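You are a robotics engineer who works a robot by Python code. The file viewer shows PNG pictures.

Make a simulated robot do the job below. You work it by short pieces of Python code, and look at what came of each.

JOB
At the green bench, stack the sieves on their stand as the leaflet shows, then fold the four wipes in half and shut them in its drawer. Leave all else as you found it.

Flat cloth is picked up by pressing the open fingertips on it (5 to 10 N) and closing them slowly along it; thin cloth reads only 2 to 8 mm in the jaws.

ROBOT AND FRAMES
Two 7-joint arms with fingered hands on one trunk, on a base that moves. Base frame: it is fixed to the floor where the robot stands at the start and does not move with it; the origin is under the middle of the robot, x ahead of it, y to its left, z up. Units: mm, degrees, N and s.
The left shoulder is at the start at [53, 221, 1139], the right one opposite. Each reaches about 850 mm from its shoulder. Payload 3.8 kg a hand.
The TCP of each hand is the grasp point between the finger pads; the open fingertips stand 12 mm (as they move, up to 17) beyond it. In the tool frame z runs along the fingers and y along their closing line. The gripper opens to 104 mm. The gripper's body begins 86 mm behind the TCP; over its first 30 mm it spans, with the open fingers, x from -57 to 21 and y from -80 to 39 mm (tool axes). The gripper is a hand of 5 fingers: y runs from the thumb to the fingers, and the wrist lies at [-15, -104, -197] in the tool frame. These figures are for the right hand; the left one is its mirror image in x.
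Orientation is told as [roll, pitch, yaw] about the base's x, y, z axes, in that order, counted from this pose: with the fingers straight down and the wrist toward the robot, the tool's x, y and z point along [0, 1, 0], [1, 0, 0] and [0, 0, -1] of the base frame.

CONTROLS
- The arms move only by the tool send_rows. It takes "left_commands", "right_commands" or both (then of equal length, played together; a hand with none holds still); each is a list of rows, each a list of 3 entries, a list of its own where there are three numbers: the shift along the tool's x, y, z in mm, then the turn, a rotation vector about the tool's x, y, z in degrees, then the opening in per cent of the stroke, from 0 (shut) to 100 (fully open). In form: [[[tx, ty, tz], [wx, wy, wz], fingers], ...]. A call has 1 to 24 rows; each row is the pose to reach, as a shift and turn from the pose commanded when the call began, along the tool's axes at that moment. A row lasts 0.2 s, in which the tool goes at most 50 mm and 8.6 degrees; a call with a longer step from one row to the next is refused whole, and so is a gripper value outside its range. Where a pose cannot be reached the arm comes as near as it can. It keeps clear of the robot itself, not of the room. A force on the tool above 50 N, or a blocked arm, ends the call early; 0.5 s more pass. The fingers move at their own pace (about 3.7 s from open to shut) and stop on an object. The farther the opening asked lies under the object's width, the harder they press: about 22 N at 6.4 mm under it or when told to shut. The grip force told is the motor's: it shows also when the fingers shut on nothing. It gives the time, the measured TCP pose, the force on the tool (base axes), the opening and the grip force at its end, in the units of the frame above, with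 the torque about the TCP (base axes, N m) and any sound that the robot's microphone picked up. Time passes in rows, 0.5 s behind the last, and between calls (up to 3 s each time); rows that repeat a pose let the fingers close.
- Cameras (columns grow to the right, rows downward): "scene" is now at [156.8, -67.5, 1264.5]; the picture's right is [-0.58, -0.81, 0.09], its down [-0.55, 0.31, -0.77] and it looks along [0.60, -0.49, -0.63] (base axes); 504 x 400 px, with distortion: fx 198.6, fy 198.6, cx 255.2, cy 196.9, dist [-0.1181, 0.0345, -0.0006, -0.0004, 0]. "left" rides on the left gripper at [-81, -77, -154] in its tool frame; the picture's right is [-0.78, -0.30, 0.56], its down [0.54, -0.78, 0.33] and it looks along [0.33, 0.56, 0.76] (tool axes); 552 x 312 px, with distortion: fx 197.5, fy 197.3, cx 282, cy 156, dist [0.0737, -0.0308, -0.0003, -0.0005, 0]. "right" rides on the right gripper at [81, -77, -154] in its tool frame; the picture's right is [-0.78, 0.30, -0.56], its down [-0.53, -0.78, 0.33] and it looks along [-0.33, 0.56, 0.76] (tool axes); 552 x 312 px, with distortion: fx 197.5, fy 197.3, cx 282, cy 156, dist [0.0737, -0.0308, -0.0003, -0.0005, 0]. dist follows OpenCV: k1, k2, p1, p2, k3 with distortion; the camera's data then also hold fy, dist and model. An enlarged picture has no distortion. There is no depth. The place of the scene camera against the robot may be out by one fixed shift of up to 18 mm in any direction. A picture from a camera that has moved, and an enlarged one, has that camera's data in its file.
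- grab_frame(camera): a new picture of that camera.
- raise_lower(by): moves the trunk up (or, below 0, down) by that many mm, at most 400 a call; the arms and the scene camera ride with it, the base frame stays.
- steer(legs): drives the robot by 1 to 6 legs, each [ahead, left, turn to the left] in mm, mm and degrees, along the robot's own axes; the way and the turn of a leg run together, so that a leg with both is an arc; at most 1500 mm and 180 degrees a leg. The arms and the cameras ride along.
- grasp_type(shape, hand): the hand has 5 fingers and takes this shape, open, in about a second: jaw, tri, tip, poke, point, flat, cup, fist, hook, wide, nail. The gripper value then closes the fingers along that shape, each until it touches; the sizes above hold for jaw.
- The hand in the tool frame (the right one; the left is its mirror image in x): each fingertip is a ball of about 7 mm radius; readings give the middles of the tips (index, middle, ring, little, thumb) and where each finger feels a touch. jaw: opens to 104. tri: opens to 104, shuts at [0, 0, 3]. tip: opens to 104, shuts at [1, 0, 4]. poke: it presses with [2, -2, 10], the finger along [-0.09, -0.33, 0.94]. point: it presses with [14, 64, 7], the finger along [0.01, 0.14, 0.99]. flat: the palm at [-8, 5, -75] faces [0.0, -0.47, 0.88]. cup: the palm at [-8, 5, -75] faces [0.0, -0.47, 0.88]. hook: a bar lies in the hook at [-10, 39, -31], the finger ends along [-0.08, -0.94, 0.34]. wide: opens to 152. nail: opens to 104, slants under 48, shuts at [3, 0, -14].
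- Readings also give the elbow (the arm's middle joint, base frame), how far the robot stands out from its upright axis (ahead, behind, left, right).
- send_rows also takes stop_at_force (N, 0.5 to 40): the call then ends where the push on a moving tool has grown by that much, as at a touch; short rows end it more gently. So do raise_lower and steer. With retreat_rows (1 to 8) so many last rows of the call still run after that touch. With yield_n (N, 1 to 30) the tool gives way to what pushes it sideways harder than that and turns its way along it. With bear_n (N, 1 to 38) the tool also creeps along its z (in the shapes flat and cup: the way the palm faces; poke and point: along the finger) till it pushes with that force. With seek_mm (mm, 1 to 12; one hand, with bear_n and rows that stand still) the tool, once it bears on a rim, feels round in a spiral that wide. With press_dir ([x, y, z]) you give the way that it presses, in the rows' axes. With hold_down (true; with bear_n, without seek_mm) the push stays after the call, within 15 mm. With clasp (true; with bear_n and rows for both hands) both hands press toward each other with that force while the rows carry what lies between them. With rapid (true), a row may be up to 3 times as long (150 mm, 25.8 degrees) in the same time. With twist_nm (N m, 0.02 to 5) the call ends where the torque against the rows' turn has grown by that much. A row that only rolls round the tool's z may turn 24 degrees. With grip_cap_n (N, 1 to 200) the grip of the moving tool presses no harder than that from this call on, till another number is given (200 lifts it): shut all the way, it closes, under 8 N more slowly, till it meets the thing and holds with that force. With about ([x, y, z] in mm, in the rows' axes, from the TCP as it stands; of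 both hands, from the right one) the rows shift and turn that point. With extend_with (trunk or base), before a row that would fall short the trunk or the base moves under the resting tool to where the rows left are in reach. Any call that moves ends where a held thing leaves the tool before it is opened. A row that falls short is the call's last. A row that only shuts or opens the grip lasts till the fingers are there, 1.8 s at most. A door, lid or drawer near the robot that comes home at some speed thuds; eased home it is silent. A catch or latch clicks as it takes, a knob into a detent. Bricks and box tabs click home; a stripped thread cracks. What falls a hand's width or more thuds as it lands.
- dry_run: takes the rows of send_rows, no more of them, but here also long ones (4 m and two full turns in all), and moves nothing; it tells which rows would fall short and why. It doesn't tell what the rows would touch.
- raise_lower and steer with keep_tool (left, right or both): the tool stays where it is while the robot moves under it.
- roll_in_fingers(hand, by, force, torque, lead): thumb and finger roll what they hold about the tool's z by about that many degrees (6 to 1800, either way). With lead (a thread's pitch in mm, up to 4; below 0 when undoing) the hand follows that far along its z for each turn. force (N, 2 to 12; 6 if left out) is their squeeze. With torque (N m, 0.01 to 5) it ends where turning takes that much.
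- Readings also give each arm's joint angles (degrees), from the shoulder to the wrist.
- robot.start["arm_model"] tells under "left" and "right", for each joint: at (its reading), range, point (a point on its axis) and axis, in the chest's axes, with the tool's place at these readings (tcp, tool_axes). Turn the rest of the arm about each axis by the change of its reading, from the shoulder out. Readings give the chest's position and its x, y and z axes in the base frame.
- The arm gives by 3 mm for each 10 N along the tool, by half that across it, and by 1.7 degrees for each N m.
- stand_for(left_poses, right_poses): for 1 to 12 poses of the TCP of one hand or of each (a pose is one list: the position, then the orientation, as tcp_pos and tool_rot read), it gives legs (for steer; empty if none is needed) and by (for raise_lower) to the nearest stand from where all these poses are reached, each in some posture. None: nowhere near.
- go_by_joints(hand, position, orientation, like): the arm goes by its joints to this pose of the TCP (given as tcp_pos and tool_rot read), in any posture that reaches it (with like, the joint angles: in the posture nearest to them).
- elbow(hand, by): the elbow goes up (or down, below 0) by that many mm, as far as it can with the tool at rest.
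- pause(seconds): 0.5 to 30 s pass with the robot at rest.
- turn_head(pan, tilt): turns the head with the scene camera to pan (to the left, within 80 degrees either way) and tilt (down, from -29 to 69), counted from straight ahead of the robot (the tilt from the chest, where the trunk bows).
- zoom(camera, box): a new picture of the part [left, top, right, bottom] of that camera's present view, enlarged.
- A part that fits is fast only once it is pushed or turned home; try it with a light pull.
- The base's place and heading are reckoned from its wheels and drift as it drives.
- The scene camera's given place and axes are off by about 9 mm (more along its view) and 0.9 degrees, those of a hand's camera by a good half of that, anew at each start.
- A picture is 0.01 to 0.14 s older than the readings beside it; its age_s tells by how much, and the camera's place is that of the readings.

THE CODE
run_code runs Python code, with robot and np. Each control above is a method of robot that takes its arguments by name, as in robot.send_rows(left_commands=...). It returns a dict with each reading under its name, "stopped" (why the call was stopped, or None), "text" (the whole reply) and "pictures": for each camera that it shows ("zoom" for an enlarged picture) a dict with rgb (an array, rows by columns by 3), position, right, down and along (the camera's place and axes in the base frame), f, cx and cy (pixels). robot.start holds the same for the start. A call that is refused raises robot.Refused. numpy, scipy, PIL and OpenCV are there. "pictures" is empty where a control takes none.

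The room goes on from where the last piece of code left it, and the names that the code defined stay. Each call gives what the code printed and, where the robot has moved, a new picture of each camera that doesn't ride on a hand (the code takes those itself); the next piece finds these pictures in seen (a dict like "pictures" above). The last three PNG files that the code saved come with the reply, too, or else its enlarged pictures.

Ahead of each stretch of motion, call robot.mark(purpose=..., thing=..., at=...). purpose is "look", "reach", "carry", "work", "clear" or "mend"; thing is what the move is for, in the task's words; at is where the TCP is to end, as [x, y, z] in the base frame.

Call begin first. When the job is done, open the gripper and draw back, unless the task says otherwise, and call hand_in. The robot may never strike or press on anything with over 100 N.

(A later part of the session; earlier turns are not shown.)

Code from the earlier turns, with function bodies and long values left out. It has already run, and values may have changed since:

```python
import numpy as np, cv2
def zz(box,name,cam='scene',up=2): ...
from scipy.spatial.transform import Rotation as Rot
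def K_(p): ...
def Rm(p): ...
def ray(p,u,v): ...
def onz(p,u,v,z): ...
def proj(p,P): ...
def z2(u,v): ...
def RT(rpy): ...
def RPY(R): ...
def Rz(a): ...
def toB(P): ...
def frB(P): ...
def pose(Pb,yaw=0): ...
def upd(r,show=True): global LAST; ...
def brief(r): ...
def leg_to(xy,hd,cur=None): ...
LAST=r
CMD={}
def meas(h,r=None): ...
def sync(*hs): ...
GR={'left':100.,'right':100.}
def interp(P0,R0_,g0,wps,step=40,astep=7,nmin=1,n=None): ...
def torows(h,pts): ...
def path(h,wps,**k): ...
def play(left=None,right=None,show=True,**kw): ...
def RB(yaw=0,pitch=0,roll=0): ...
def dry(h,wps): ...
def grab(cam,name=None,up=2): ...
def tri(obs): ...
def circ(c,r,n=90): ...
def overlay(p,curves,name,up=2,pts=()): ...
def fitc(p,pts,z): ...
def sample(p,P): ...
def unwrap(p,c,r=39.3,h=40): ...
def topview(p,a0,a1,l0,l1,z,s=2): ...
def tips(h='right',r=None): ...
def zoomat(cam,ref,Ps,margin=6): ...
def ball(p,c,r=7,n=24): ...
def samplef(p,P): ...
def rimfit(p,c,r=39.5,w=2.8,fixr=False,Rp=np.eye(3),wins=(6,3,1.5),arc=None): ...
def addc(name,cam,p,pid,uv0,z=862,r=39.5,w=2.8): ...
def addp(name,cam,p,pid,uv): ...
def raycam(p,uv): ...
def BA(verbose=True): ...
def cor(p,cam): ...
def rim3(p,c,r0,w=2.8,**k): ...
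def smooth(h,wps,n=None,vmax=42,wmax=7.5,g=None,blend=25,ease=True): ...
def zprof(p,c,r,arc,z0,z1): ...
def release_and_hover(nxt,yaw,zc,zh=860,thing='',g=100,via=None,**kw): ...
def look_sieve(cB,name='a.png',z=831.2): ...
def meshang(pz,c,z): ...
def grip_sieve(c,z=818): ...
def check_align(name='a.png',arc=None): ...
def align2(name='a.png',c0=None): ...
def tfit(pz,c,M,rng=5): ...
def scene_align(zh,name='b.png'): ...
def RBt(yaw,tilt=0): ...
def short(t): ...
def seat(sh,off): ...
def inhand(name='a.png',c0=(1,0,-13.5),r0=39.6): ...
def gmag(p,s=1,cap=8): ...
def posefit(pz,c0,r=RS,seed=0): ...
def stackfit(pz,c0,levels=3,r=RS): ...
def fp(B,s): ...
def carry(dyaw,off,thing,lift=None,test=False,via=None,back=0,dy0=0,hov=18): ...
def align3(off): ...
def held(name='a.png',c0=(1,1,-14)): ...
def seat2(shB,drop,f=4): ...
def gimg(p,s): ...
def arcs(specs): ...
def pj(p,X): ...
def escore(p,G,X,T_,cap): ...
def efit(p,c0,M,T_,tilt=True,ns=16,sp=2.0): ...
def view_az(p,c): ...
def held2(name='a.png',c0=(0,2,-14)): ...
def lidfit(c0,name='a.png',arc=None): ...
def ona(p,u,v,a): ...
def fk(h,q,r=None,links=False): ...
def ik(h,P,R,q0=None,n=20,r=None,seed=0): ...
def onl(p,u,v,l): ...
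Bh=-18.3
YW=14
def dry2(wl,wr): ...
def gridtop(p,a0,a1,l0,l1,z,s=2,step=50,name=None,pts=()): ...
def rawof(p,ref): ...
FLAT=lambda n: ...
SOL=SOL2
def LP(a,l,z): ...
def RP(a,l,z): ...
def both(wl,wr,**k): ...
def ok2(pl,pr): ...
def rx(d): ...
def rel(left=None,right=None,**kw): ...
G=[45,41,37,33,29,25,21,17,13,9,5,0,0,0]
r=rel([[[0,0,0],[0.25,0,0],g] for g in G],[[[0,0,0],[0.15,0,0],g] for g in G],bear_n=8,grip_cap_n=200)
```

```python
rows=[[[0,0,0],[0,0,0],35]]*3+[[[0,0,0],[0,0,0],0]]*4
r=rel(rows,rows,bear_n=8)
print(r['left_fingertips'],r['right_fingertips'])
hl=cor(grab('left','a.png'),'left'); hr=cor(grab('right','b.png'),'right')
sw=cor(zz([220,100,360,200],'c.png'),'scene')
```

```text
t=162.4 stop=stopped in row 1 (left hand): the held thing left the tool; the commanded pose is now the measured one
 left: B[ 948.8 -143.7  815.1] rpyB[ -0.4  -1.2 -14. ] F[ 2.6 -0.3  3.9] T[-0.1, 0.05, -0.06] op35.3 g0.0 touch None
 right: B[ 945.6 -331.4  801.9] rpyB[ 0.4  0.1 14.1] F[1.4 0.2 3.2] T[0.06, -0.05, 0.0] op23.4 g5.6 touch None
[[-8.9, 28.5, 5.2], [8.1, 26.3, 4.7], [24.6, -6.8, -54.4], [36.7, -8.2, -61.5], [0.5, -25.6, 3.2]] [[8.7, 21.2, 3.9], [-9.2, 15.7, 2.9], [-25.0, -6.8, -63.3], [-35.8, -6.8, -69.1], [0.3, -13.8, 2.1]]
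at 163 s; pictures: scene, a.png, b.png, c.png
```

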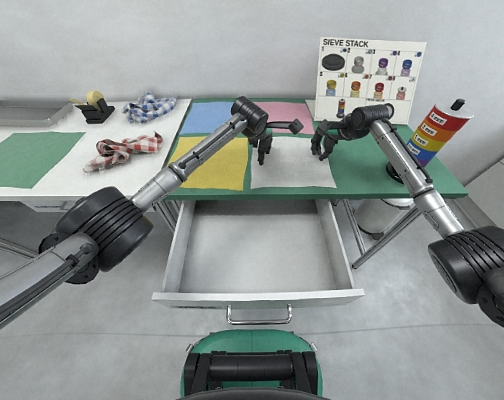

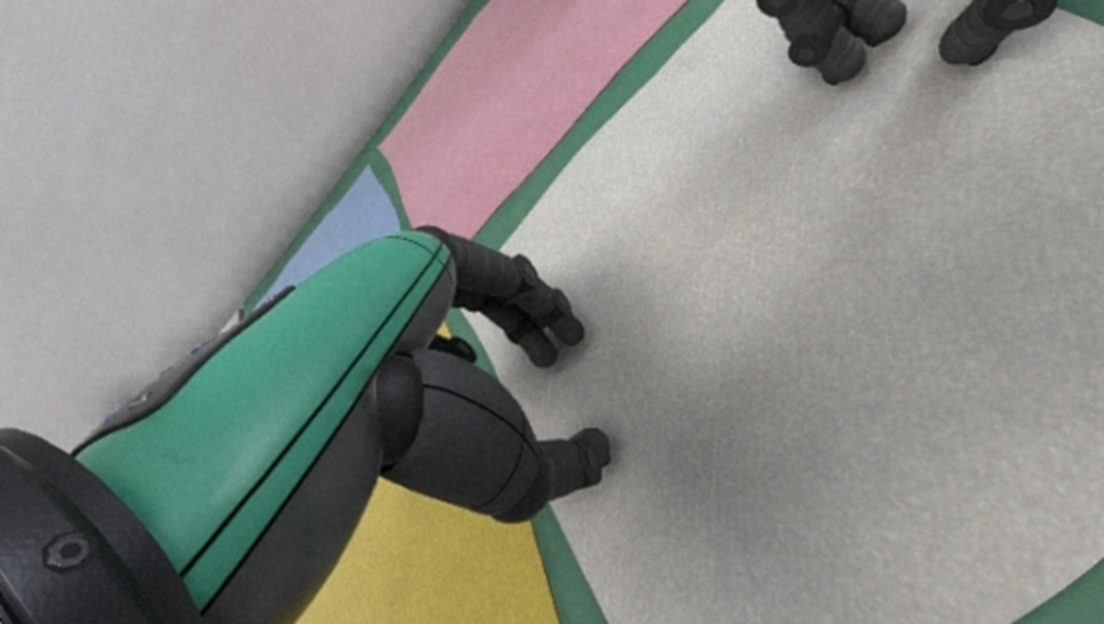

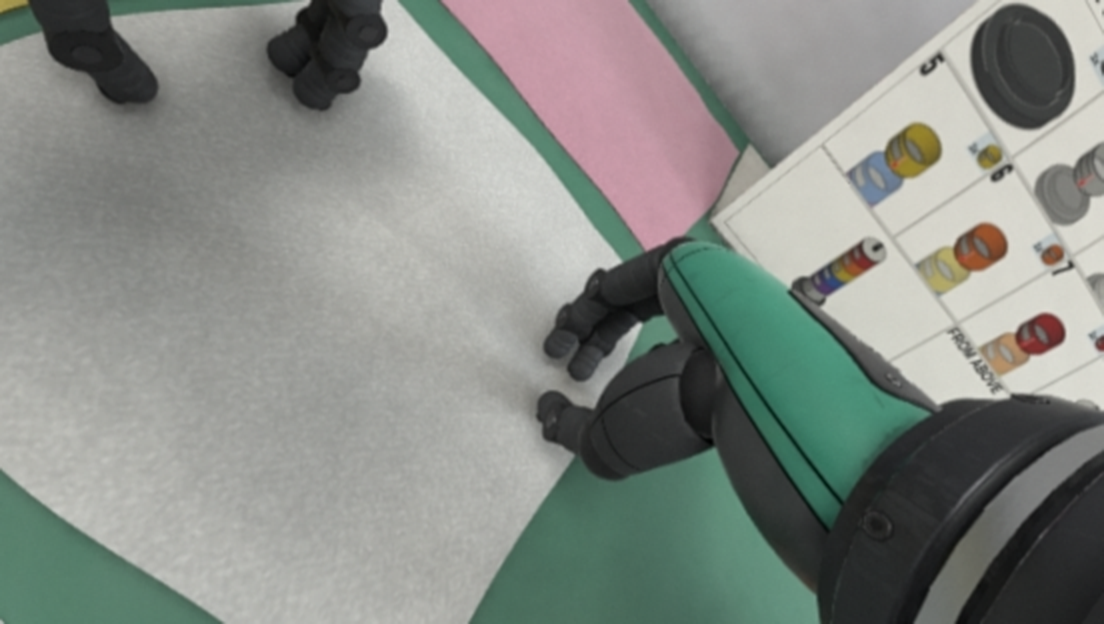

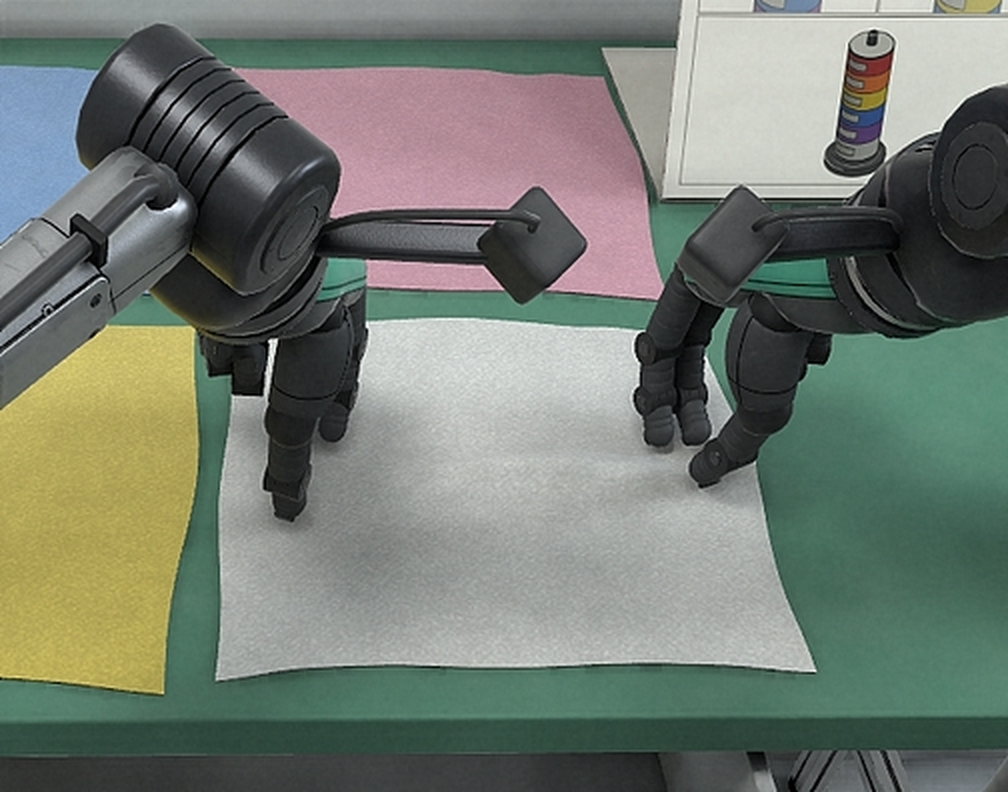

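```python
gridtop(sw,780,1110,-400,-70,793,2.5,name='c.png',pts=[toB(SOL[n])[:2] for n in ('wFL6','wFR6','wBR6','wBL6')])
TR=tips('right'); TL=tips('left')
z1=cor(zoomat('right',hr,TR[[0,1,4]],22),'right'); overlay(z1,[],'a.png')
z2_=cor(zoomat('right',hr,TL[[0,1,4]],22),'right'); overlay(z2_,[],'b.png')
print(LAST['text'])
```

```text
time_s: 162.4
left_tcp_pos: [855.7, -434.3, 815.1]
left_tool_rot: [-0.4, -1.2, -32.3]
left_force: [2.4, -1.1, 3.9]
left_torque: [-0.08, 0.08, -0.06]
left_opening: 35.3
left_gripper_force: 0.0
left_shape: tri
left_fingertips: [[-8.9, 28.5, 5.2], [8.1, 26.3, 4.7], [24.6, -6.8, -54.4], [36.7, -8.2, -61.5], [0.5, -25.6, 3.2]]
left_joint angles: [64.6, 1.3, -50.1, 59.8, 22.1, -65.5, 30.6]
left_elbow: [593.2, -88.1, 979.1]
right_tcp_pos: [793.7, -611.5, 801.9]
right_tool_rot: [0.4, 0.1, -4.2]
right_force: [1.4, -0.2, 3.2]
right_torque: [0.04, -0.07, 0.0]
right_opening: 23.4
right_gripper_force: 5.6
right_shape: tri
right_fingertips: [[8.7, 21.2, 3.9], [-9.2, 15.7, 2.9], [-25.0, -6.8, -63.3], [-35.8, -6.8, -69.1], [0.3, -13.8, 2.1]]
right_joint angles: [51.3, 27.3, -28.6, 73.5, 38.5, -65.9, 2.2]
right_elbow: [364.9, -588.0, 950.0]
left joints allow a turn about the tool's z of: [50.0, -50.0]
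right joints allow a turn about the tool's z of: [100.0, -50.0]
trunk travel left (down, up): [-209.0, 247.0]
robot x, y, heading: [235.4, -184.0, -18.9]
stands out: [730.0, 380.0, 340.0, 420.0]
chest position: [251.7, -187.7, 1135.9]
chest axes: [[0.934, -0.3193, -0.1605], [0.3235, 0.9462, 0.0001], [0.1518, -0.0521, 0.987]]
head pan, tilt: [0.1, 42.0]
stopped in row 1 (left hand): the held thing left the tool; the commanded pose is now the measured one
at 163 s; pictures: c.png, a.png, b.png
```

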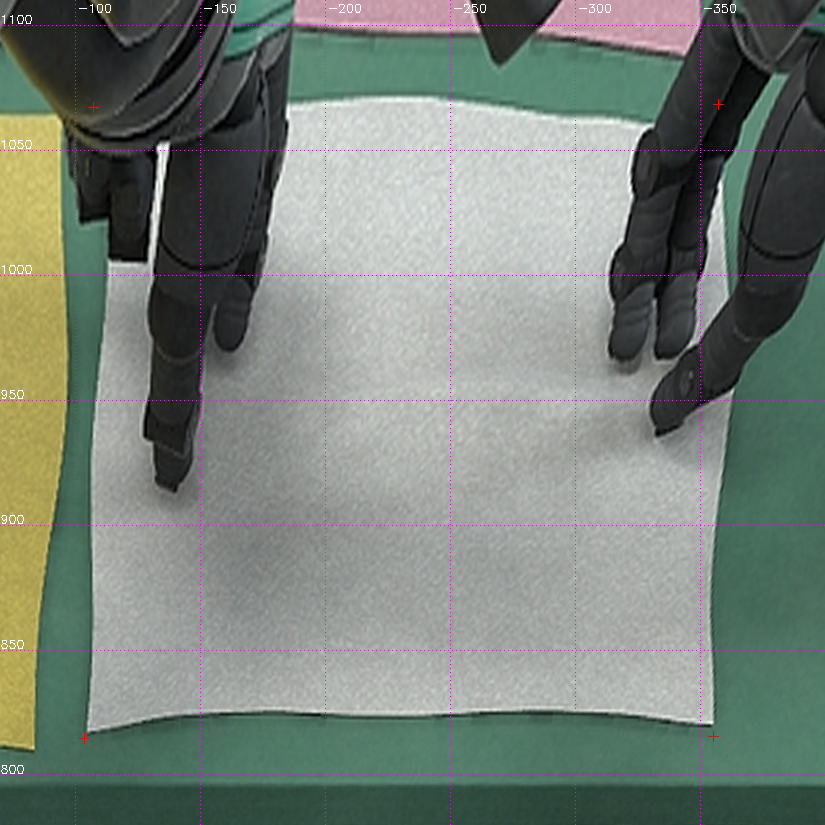

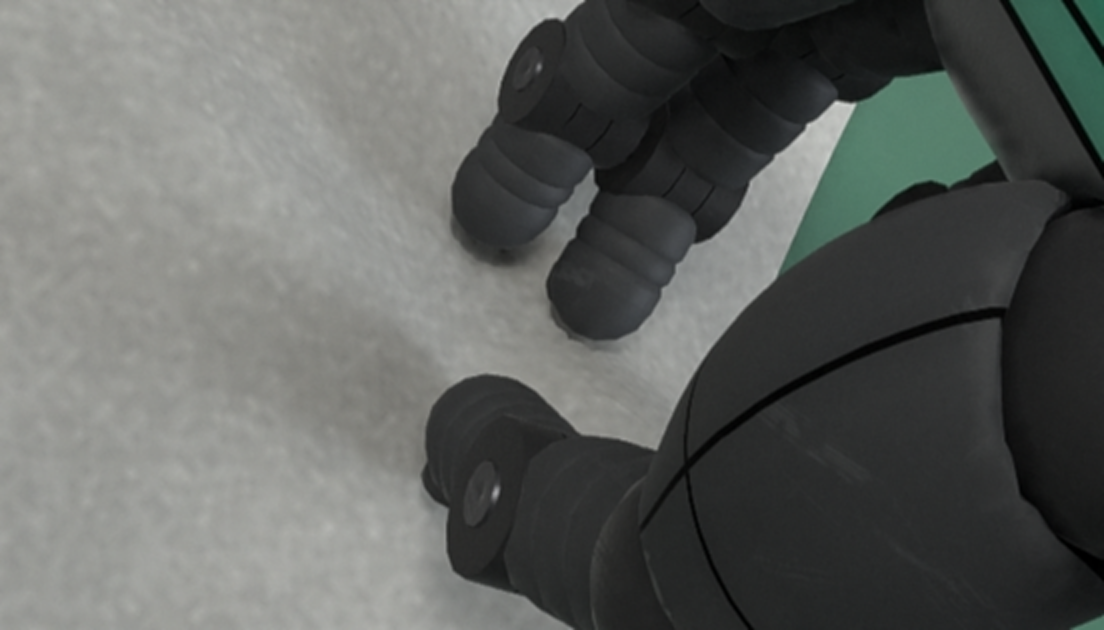

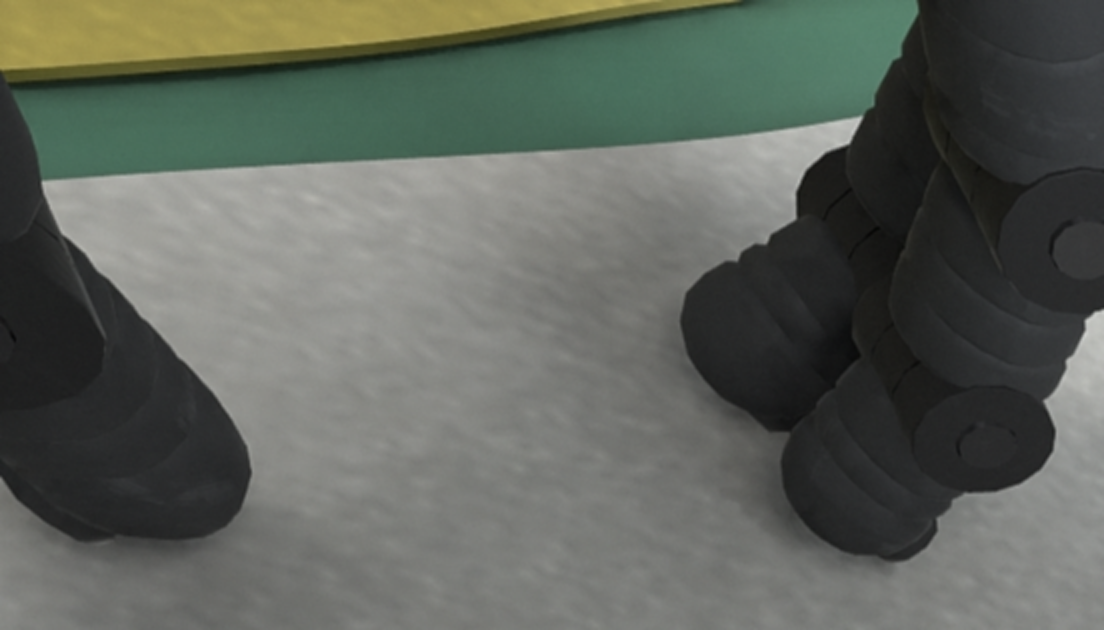

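```python
r=rel(None,[[[0,0,0],[0.6,0,0],23]]*3,bear_n=9)
if not r['stopped']:
    r=rel(None,[[[0,0,0],[0,0,0],0]]*3)
print(r['right_fingertips'])
sw=cor(zz([220,100,360,200],'c.png'),'scene')
hr=cor(grab('right'),'right'); TR=tips('right')
z1=cor(zoomat('right',hr,TR[[0,1,4]],40),'right'); overlay(z1,[],'a.png')
hl=cor(grab('left'),'left'); z2_=cor(zoomat('left',hl,TR[[0,1,4]],40),'left'); overlay(z2_,[],'b.png')
```

```text
t=163.8 stop=None
 right: B[ 945.5 -330.9  802.2] rpyB[ 0.2  0.6 14. ] F[ 2.  -0.2  8.6] T[0.03, 0.02, 0.02] op24.1 g0.1 touch None
t=166.1 stop=None
 right: B[ 943.6 -331.8  800.8] rpyB[ 0.1  1.1 14.1] F[-3.  -0.8  7.2] T[-0.02, 0.06, 0.0] op3.5 g22.2 touch None
[[7.8, 4.9, 2.0], [-8.3, 3.0, 1.7], [-25.1, -7.3, -63.0], [-36.3, -6.8, -69.0], [1.2, -7.6, 1.7]]
at 166 s; pictures: scene, c.png, a.png, b.png
```

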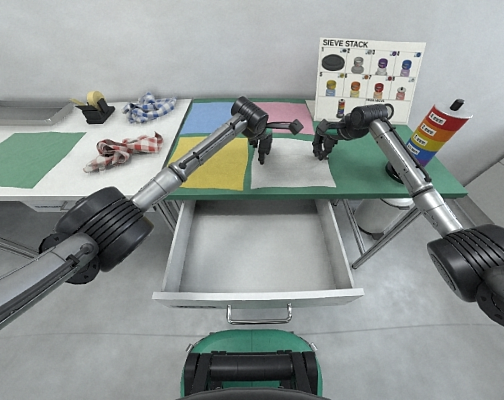

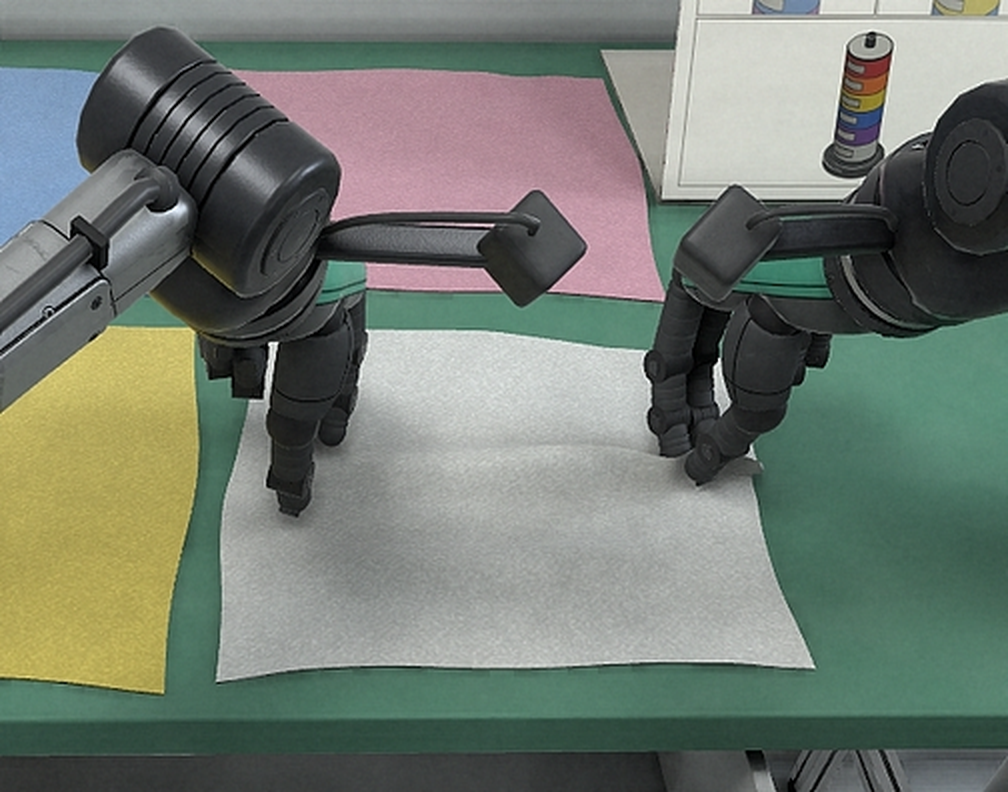

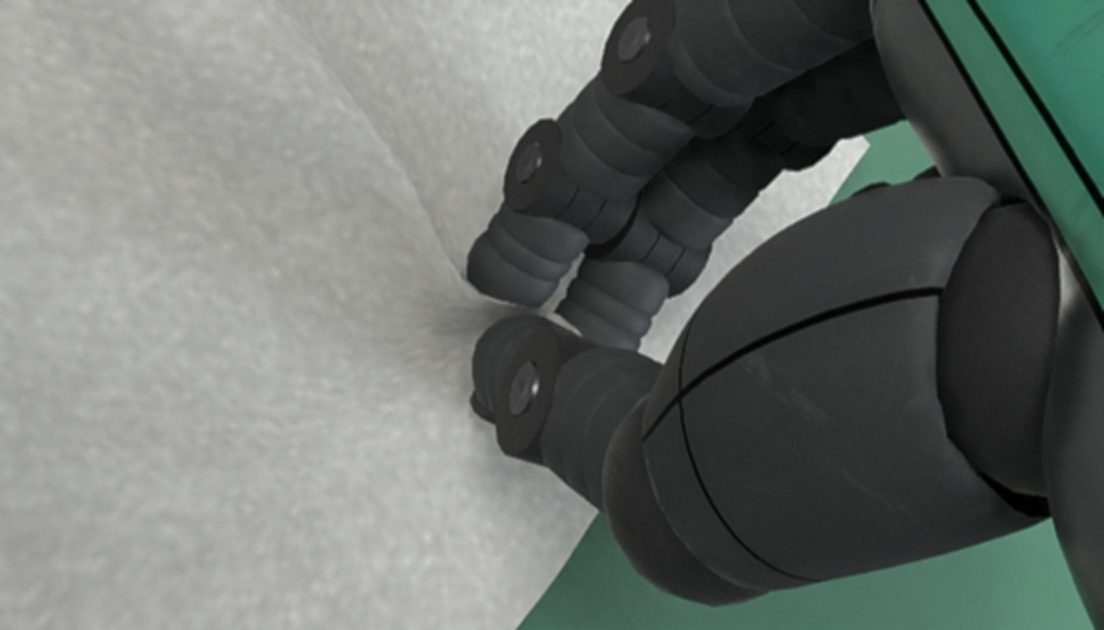

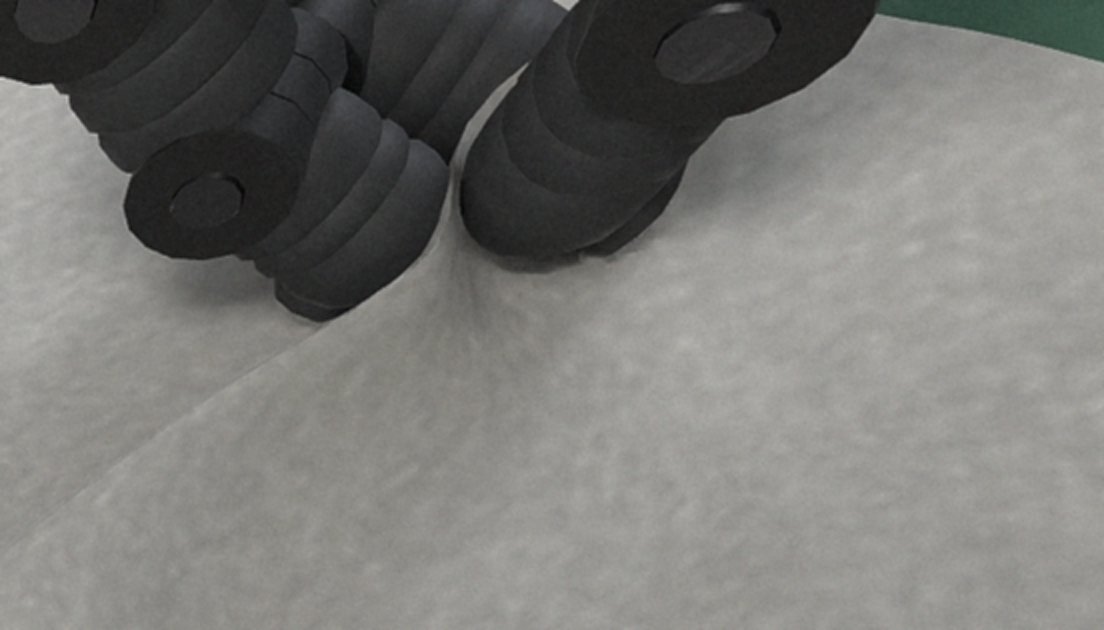

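```python
im1=gridtop(sw,780,1110,-400,-70,793,2.5,name='c.png',pts=[toB(SOL[n])[:2] for n in ('wFL6','wFR6','wBR6','wBL6')])
im2=gridtop(hr,780,1110,-400,-70,793,2.5,name='a.png',pts=[toB(SOL[n])[:2] for n in ('wFL6','wFR6','wBR6','wBL6')])
```

```text
at 166 s; pictures: c.png, a.png
```

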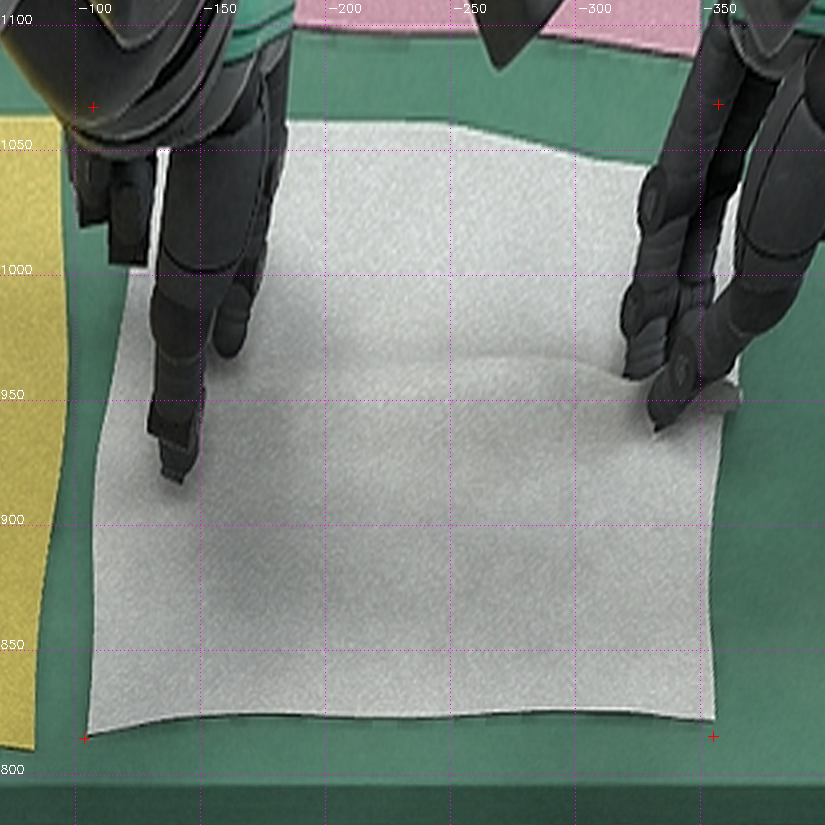

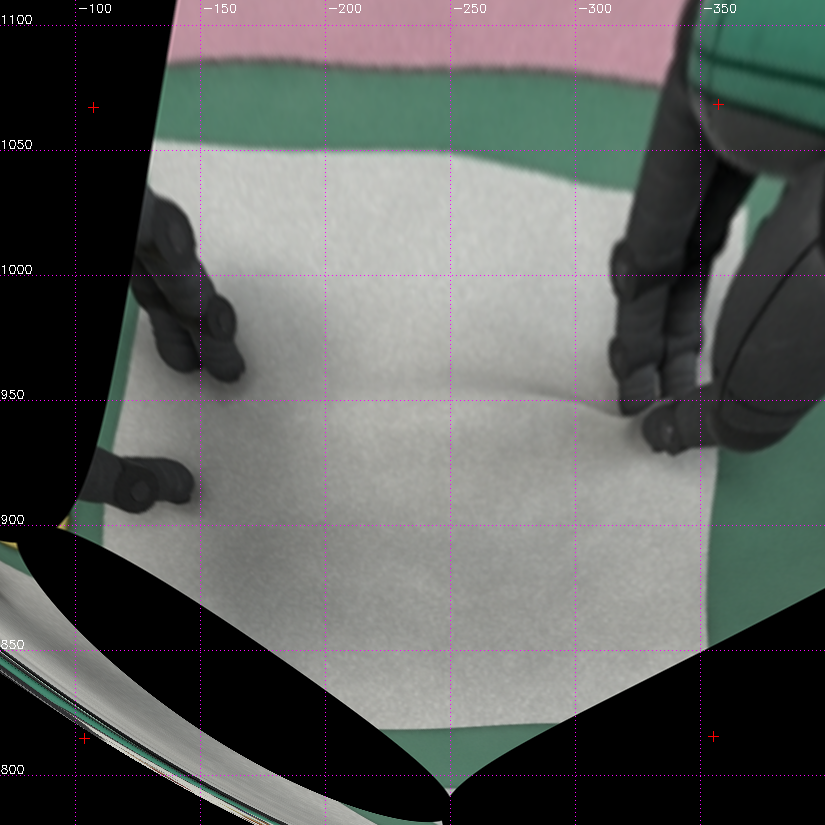

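```python
P,R=meas('left')
robot.mark(purpose='work',thing='pinch up the white wipe along its middle',at=(P+frB([-11,0,0])).tolist())
Rl=RB(-YW,-0.4)
r=play(left=[(P+[0,0,3.5],R,38),(P+frB([-6,0,4]),Rl,45),(P+frB([-11,0,3]),Rl,47),(P+frB([-11,0,1]),Rl,47)])
r=rel([[[0,0,0],[0,0,0],47]]*4,None,bear_n=9)
if not r['stopped']: r=rel([[[0,0,0],[0,0,0],0]]*3,None)
print(r['left_fingertips'])
sw=cor(zz([220,100,360,200],'b.png'),'scene')
gridtop(sw,780,1110,-400,-70,793,2.5,name='c.png',pts=[toB(SOL[n])[:2] for n in ('wFL6','wFR6','wBR6','wBL6')])
hr=cor(grab('right'),'right'); TL=tips('left')
z1=cor(zoomat('right',hr,TL[[0,1,4]],40),'right'); overlay(z1,[],'a.png')
```

```text
t=167.9 stop=None
 left: B[ 934.6 -142.   815. ] rpyB[  0.   -0.3 -13.9] F[-0.6  0.8  0.5] T[-0.11, -0.02, -0.06] op48.6 g0.0 q[63.3, 2.4, -50.3, 63.4, 21.8, -68.2, 31.5] elB[586.4 108.6 973. ]
  >> left joints allow a turn about the tool's z of: [60.0, -60.0]
t=169.1 stop=None
 left: B[ 935.  -143.1  814.6] rpyB[ -0.1  -0.5 -13.9] F[-1.5  1.3 11.5] T[0.05, 0.28, 0.01] op49.0 g0.0 touch None
t=171.8 stop=stopped in row 3 (left hand): the held thing left the tool; the commanded pose is now the measured one
 left: B[ 936.6 -144.2  815.2] rpyB[ -0.2  -1.  -14. ] F[ 2.5 -0.   4.2] T[-0.09, -0.12, -0.06] op0.7 g0.1 touch None
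[[-7.0, 12.8, 4.1], [8.7, 6.2, 4.8], [24.9, -6.4, -54.8], [36.8, -8.3, -61.8], [-0.5, -6.9, 2.4]]
at 172 s; pictures: scene, b.png, c.png, a.png
```

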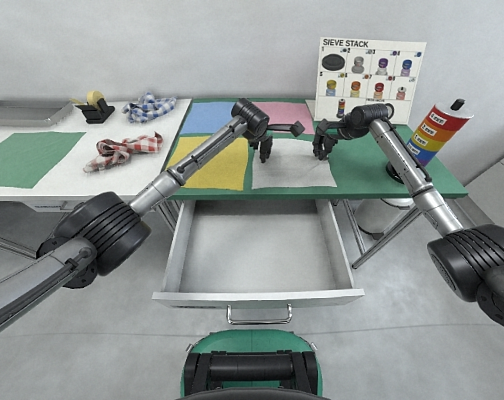

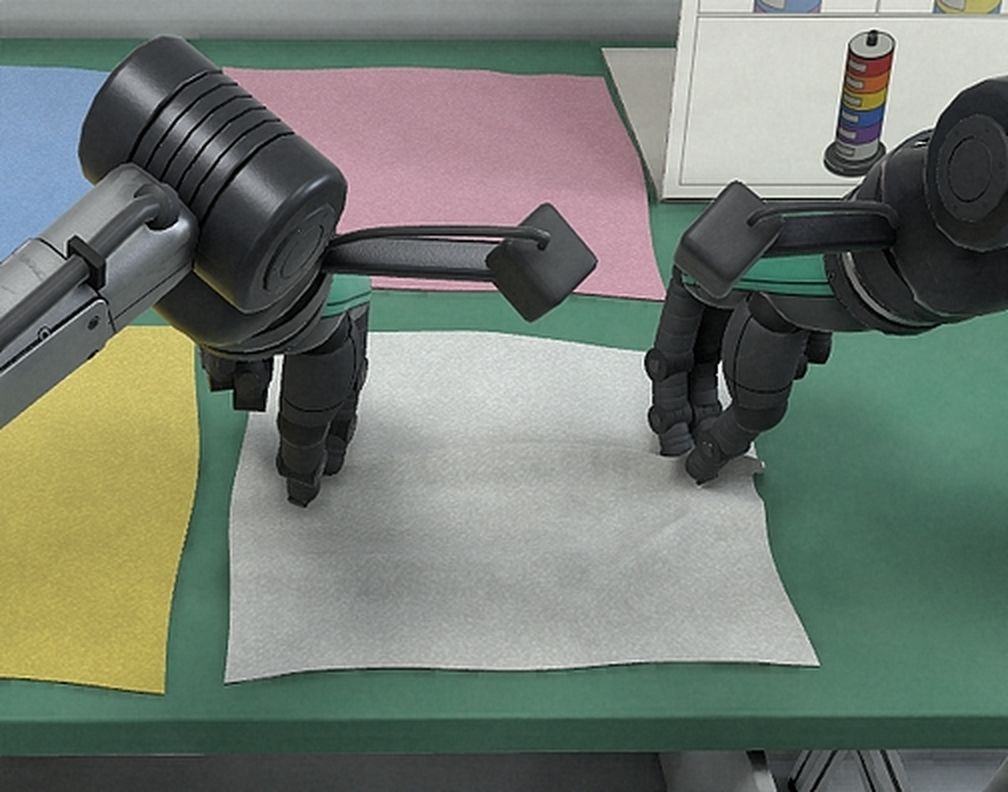

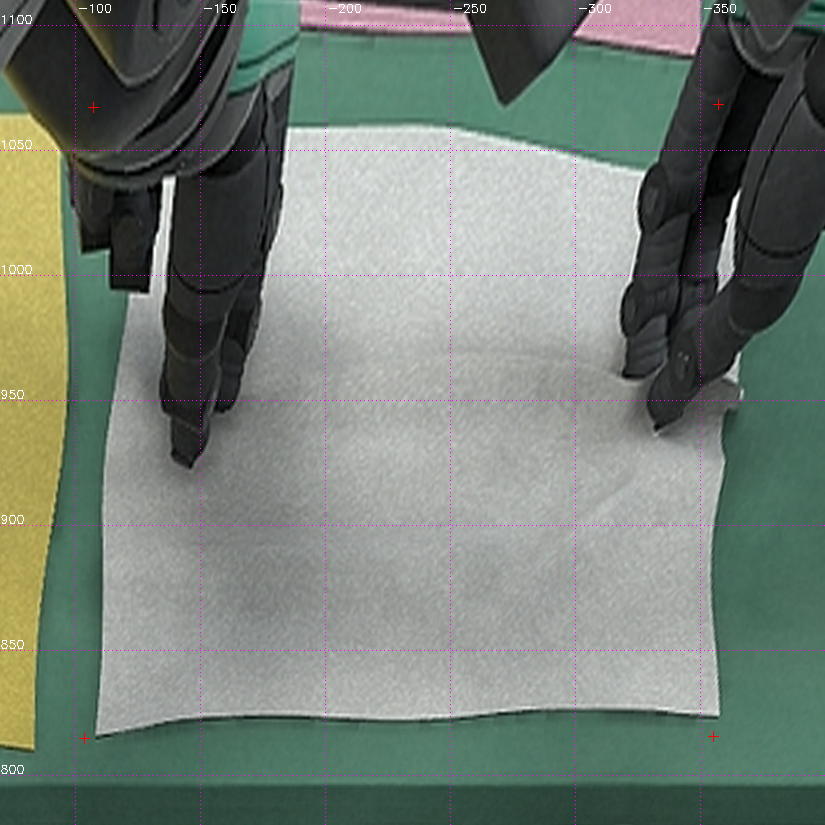

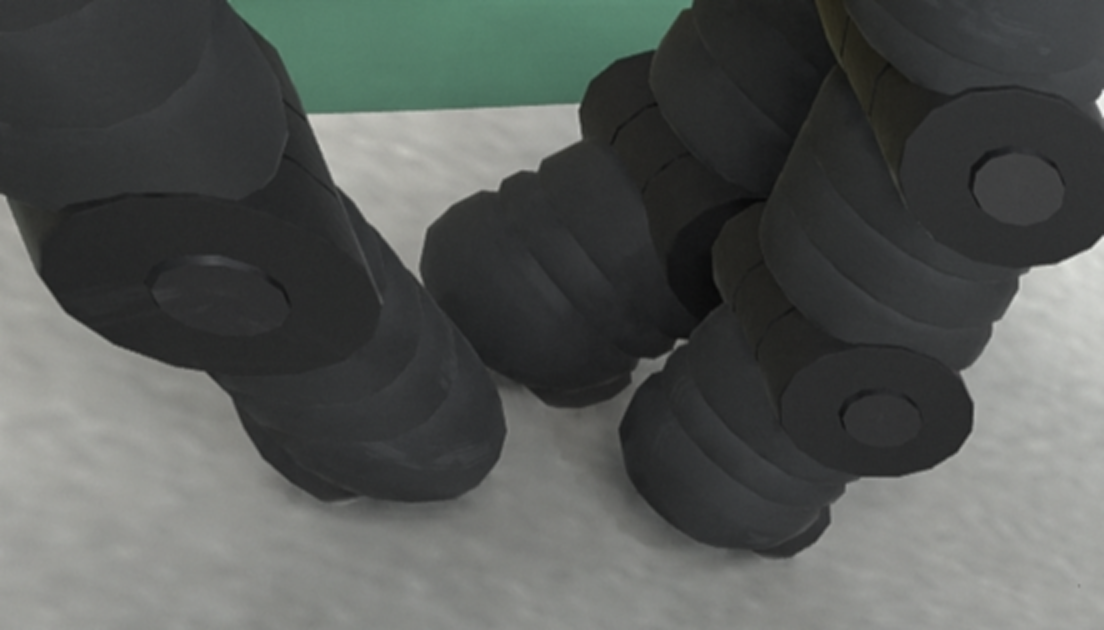

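```python
P,R=meas('left')
robot.mark(purpose='mend',thing='pinch the white wipe again with the left hand',at=(P+frB([3,0,0])).tolist())
Rl=RB(-YW,-0.2); Q=frB([940,-143,0])
r=play(left=[(np.r_[P[:2],821],Rl,0),(np.r_[Q[:2],822],Rl,92),(np.r_[Q[:2],822],Rl,92),(np.r_[Q[:2],822],Rl,92)])
print(r['left_fingertips'])
hr=cor(grab('right'),'right'); TL=tips('left')
z1=cor(zoomat('right',hr,TL[[0,1,4]],25),'right'); overlay(z1,[],'a.png')
```

```text
t=173.6 stop=None
 left: B[ 938.6 -142.8  819.4] rpyB[  0.   0. -14.] F[0.1 0.7 0. ] T[-0.08, -0.02, -0.05] op96.6 g0.0 q[64.2, 1.7, -49.9, 62.1, 22.2, -68.4, 30.7] elB[588.8 105.2 977.9]
  >> left_mean force: [0.19, 0.66, 0.07] | right_mean force: [-1.12, 0.41, 3.72] | left joints allow a turn about the tool's z of: [60.0, -50.0]
[[-7.4, 53.5, 4.9], [9.4, 56.3, 3.7], [24.9, -6.4, -54.8], [36.8, -8.3, -61.8], [-0.5, -56.4, 2.4]]
at 174 s; pictures: scene, a.png
```

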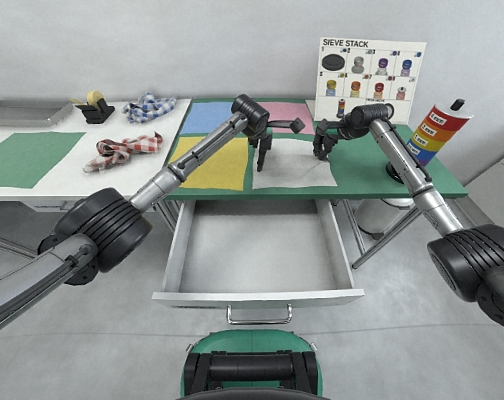

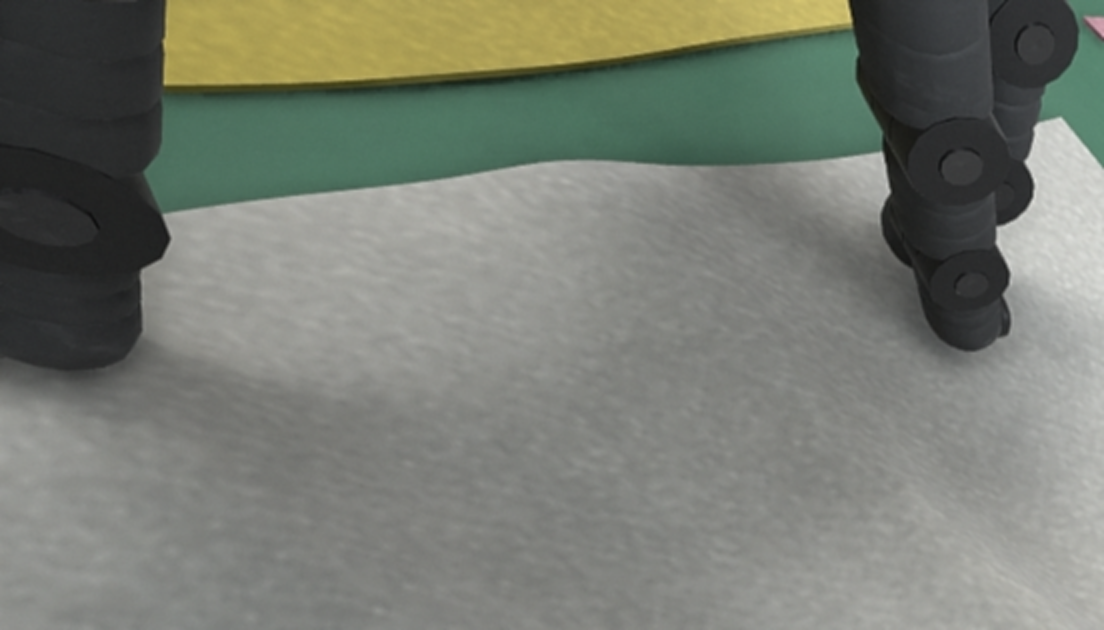

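```python
robot.mark(purpose='work',thing='pinch up the white wipe along its middle',at=np.r_[Q[:2],813].tolist())
r=rel([[[0,0,0],[-0.8,0,0],92]]*6,None,bear_n=8)
T_=toB(r['left_torque'])[1]+0.02; F_=r['left_force'][2]; print('centre of push (mm, + = fingers)',-T_/F_*1000)
```

```text
t=175.3 stop=None
 left: B[ 939.  -142.6  813.8] rpyB[  0.2  -0.9 -14. ] F[0.3 1.8 8.6] T[-0.07, 0.05, -0.04] op95.9 g0.1 touch None
centre of push (mm, + = fingers) -8.227925655414305
at 175 s; pictures: scene
```

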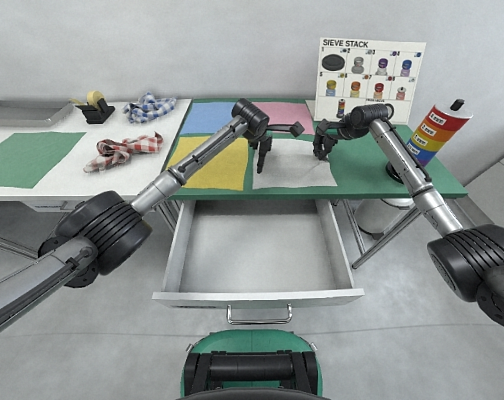

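```python
r=rel([[[0,0,0],[0,0,0],0]]*3,None)
print(r['left_fingertips'])
sw=cor(zz([220,100,360,200],'b.png'),'scene')
gridtop(sw,780,1110,-400,-70,793,2.5,name='c.png',pts=[toB(SOL[n])[:2] for n in ('wFL6','wFR6','wBR6','wBL6')])
hr=cor(grab('right'),'right'); TL=tips('left')
z1=cor(zoomat('right',hr,TL[[0,1,4]],60),'right'); overlay(z1,[],'a.png')
```

```text
t=178.4 stop=None
 left: B[ 940.6 -142.8  813.5] rpyB[ -0.1  -1.  -13.9] F[ 3.4 -0.   5.8] T[-0.15, -0.13, 0.02] op17.5 g22.2 touch None
[[-9.3, 9.9, 3.0], [9.0, 13.2, -0.3], [24.8, -5.7, -65.3], [37.8, -6.0, -69.3], [-3.5, -2.5, -2.7]]
at 180 s; pictures: scene, b.png, c.png, a.png
```

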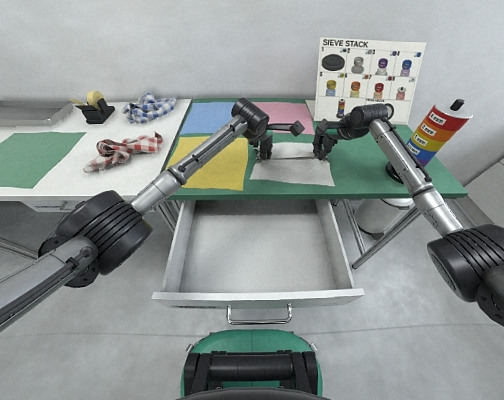

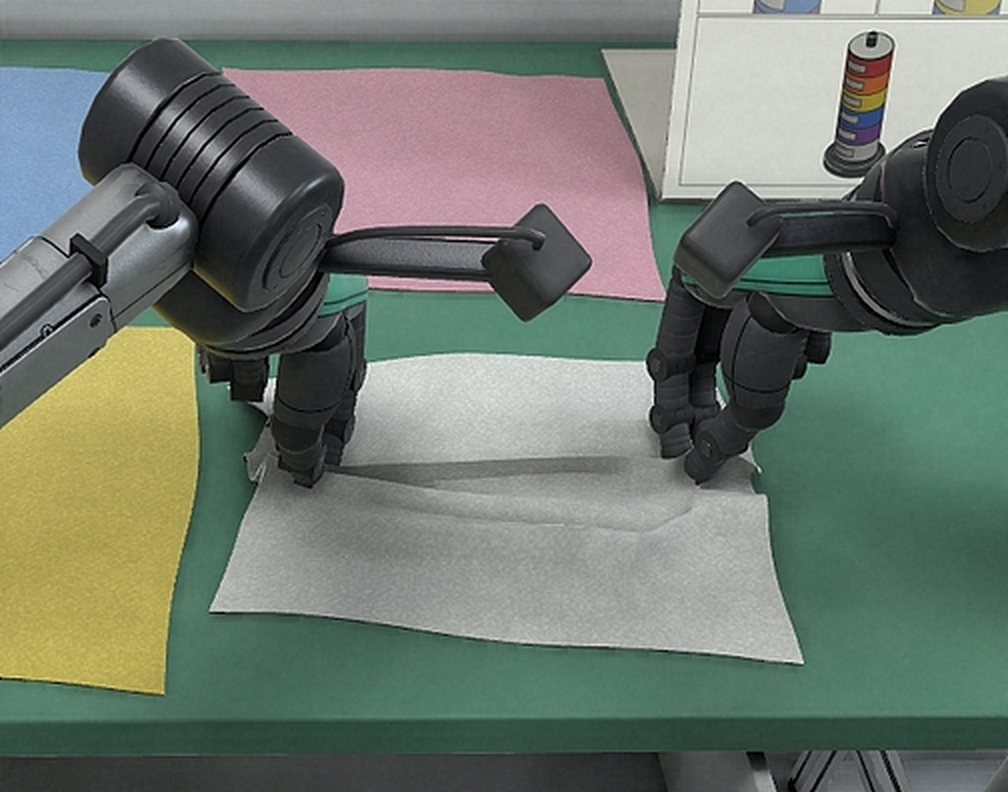

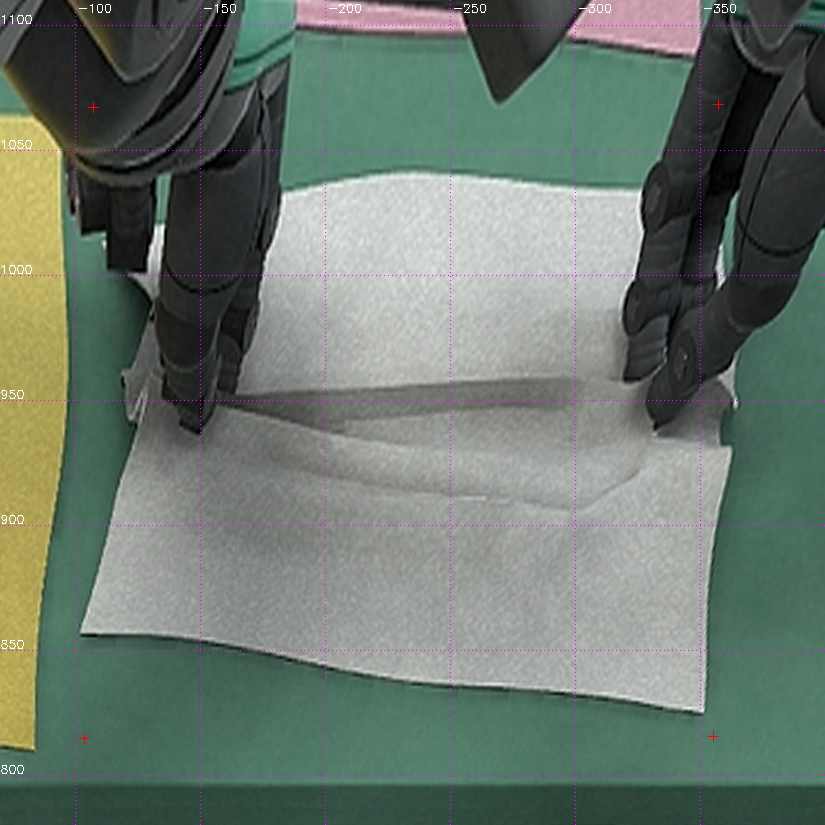

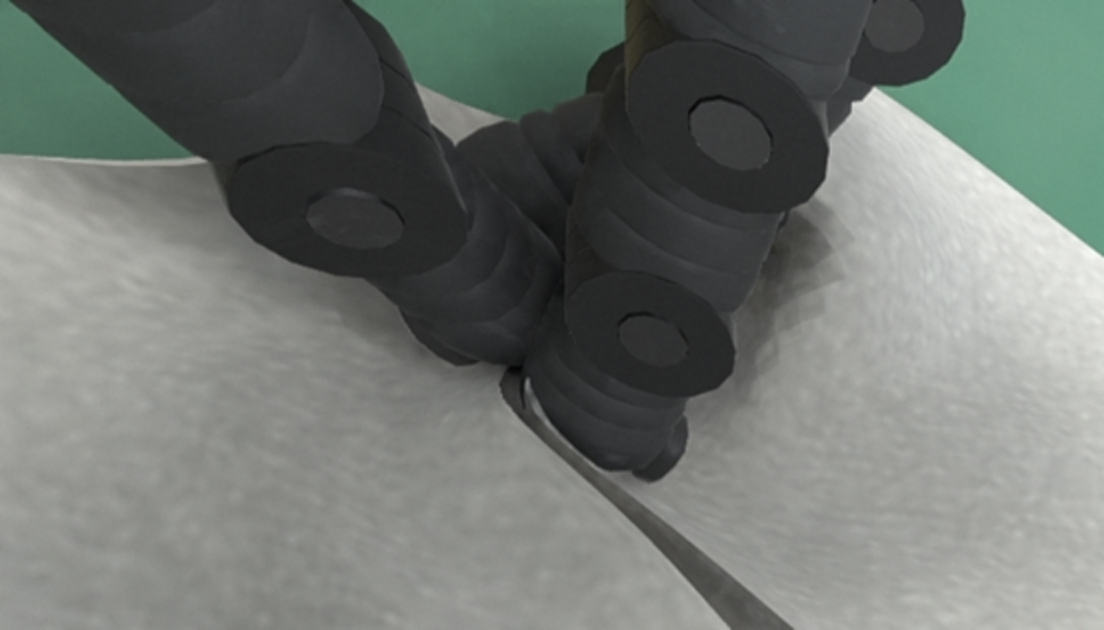

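```python
robot.mark(purpose='work',thing='lift the white wipe by its middle so that it folds',at=RP(930,-332,925).tolist())
pl=[(CMD['left'][0]+[0,0,z],CMD['left'][1],0) for z in (5,12,22,34,45)]
pr=[(CMD['right'][0]+[0,0,z],CMD['right'][1],0) for z in (5,12,22,34,45)]
r=play(left=pl,right=pr); print(r['left_fingertips'],r['right_fingertips'])
sw=cor(zz([220,90,360,200],'b.png'),'scene')
hl=cor(grab('left','c.png'),'left'); hr=cor(grab('right','a.png'),'right')
```

```text
t=180.9 stop=None
 left: B[ 938.7 -143.1  853.9] rpyB[ -0.2  -0.5 -14. ] F[-0.  -2.2 -0.3] T[-0.11, -0.07, -0.02] op0.0 g22.2 q[65.8, 2.1, -48.3, 65.5, 22.8, -72.5, 30.5] elB[594.2 107.9 985. ]
 right: B[ 944.3 -330.3  844.3] rpyB[ 0.2  1.1 14.1] F[-0.   2.6 -0.2] T[0.04, 0.03, 0.0] op1.0 g22.0 q[54.7, 27.7, -28.0, 76.0, 39.1, -72.3, 3.2] elB[ 540.3 -445.8  963. ]
  >> left joints allow a turn about the tool's z of: [60.0, -60.0] | right joints allow a turn about the tool's z of: [100.0, -60.0]
[[-12.0, 4.2, 4.7], [8.3, 7.9, 0.9], [25.4, -5.0, -66.3], [37.2, -5.8, -70.2], [-1.1, 0.4, -0.4]] [[7.0, 4.8, 1.7], [-9.3, 2.1, 3.4], [-24.3, -4.2, -64.8], [-36.1, -6.4, -70.0], [1.4, -6.9, 2.6]]
at 181 s; pictures: scene, b.png, c.png, a.png
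```

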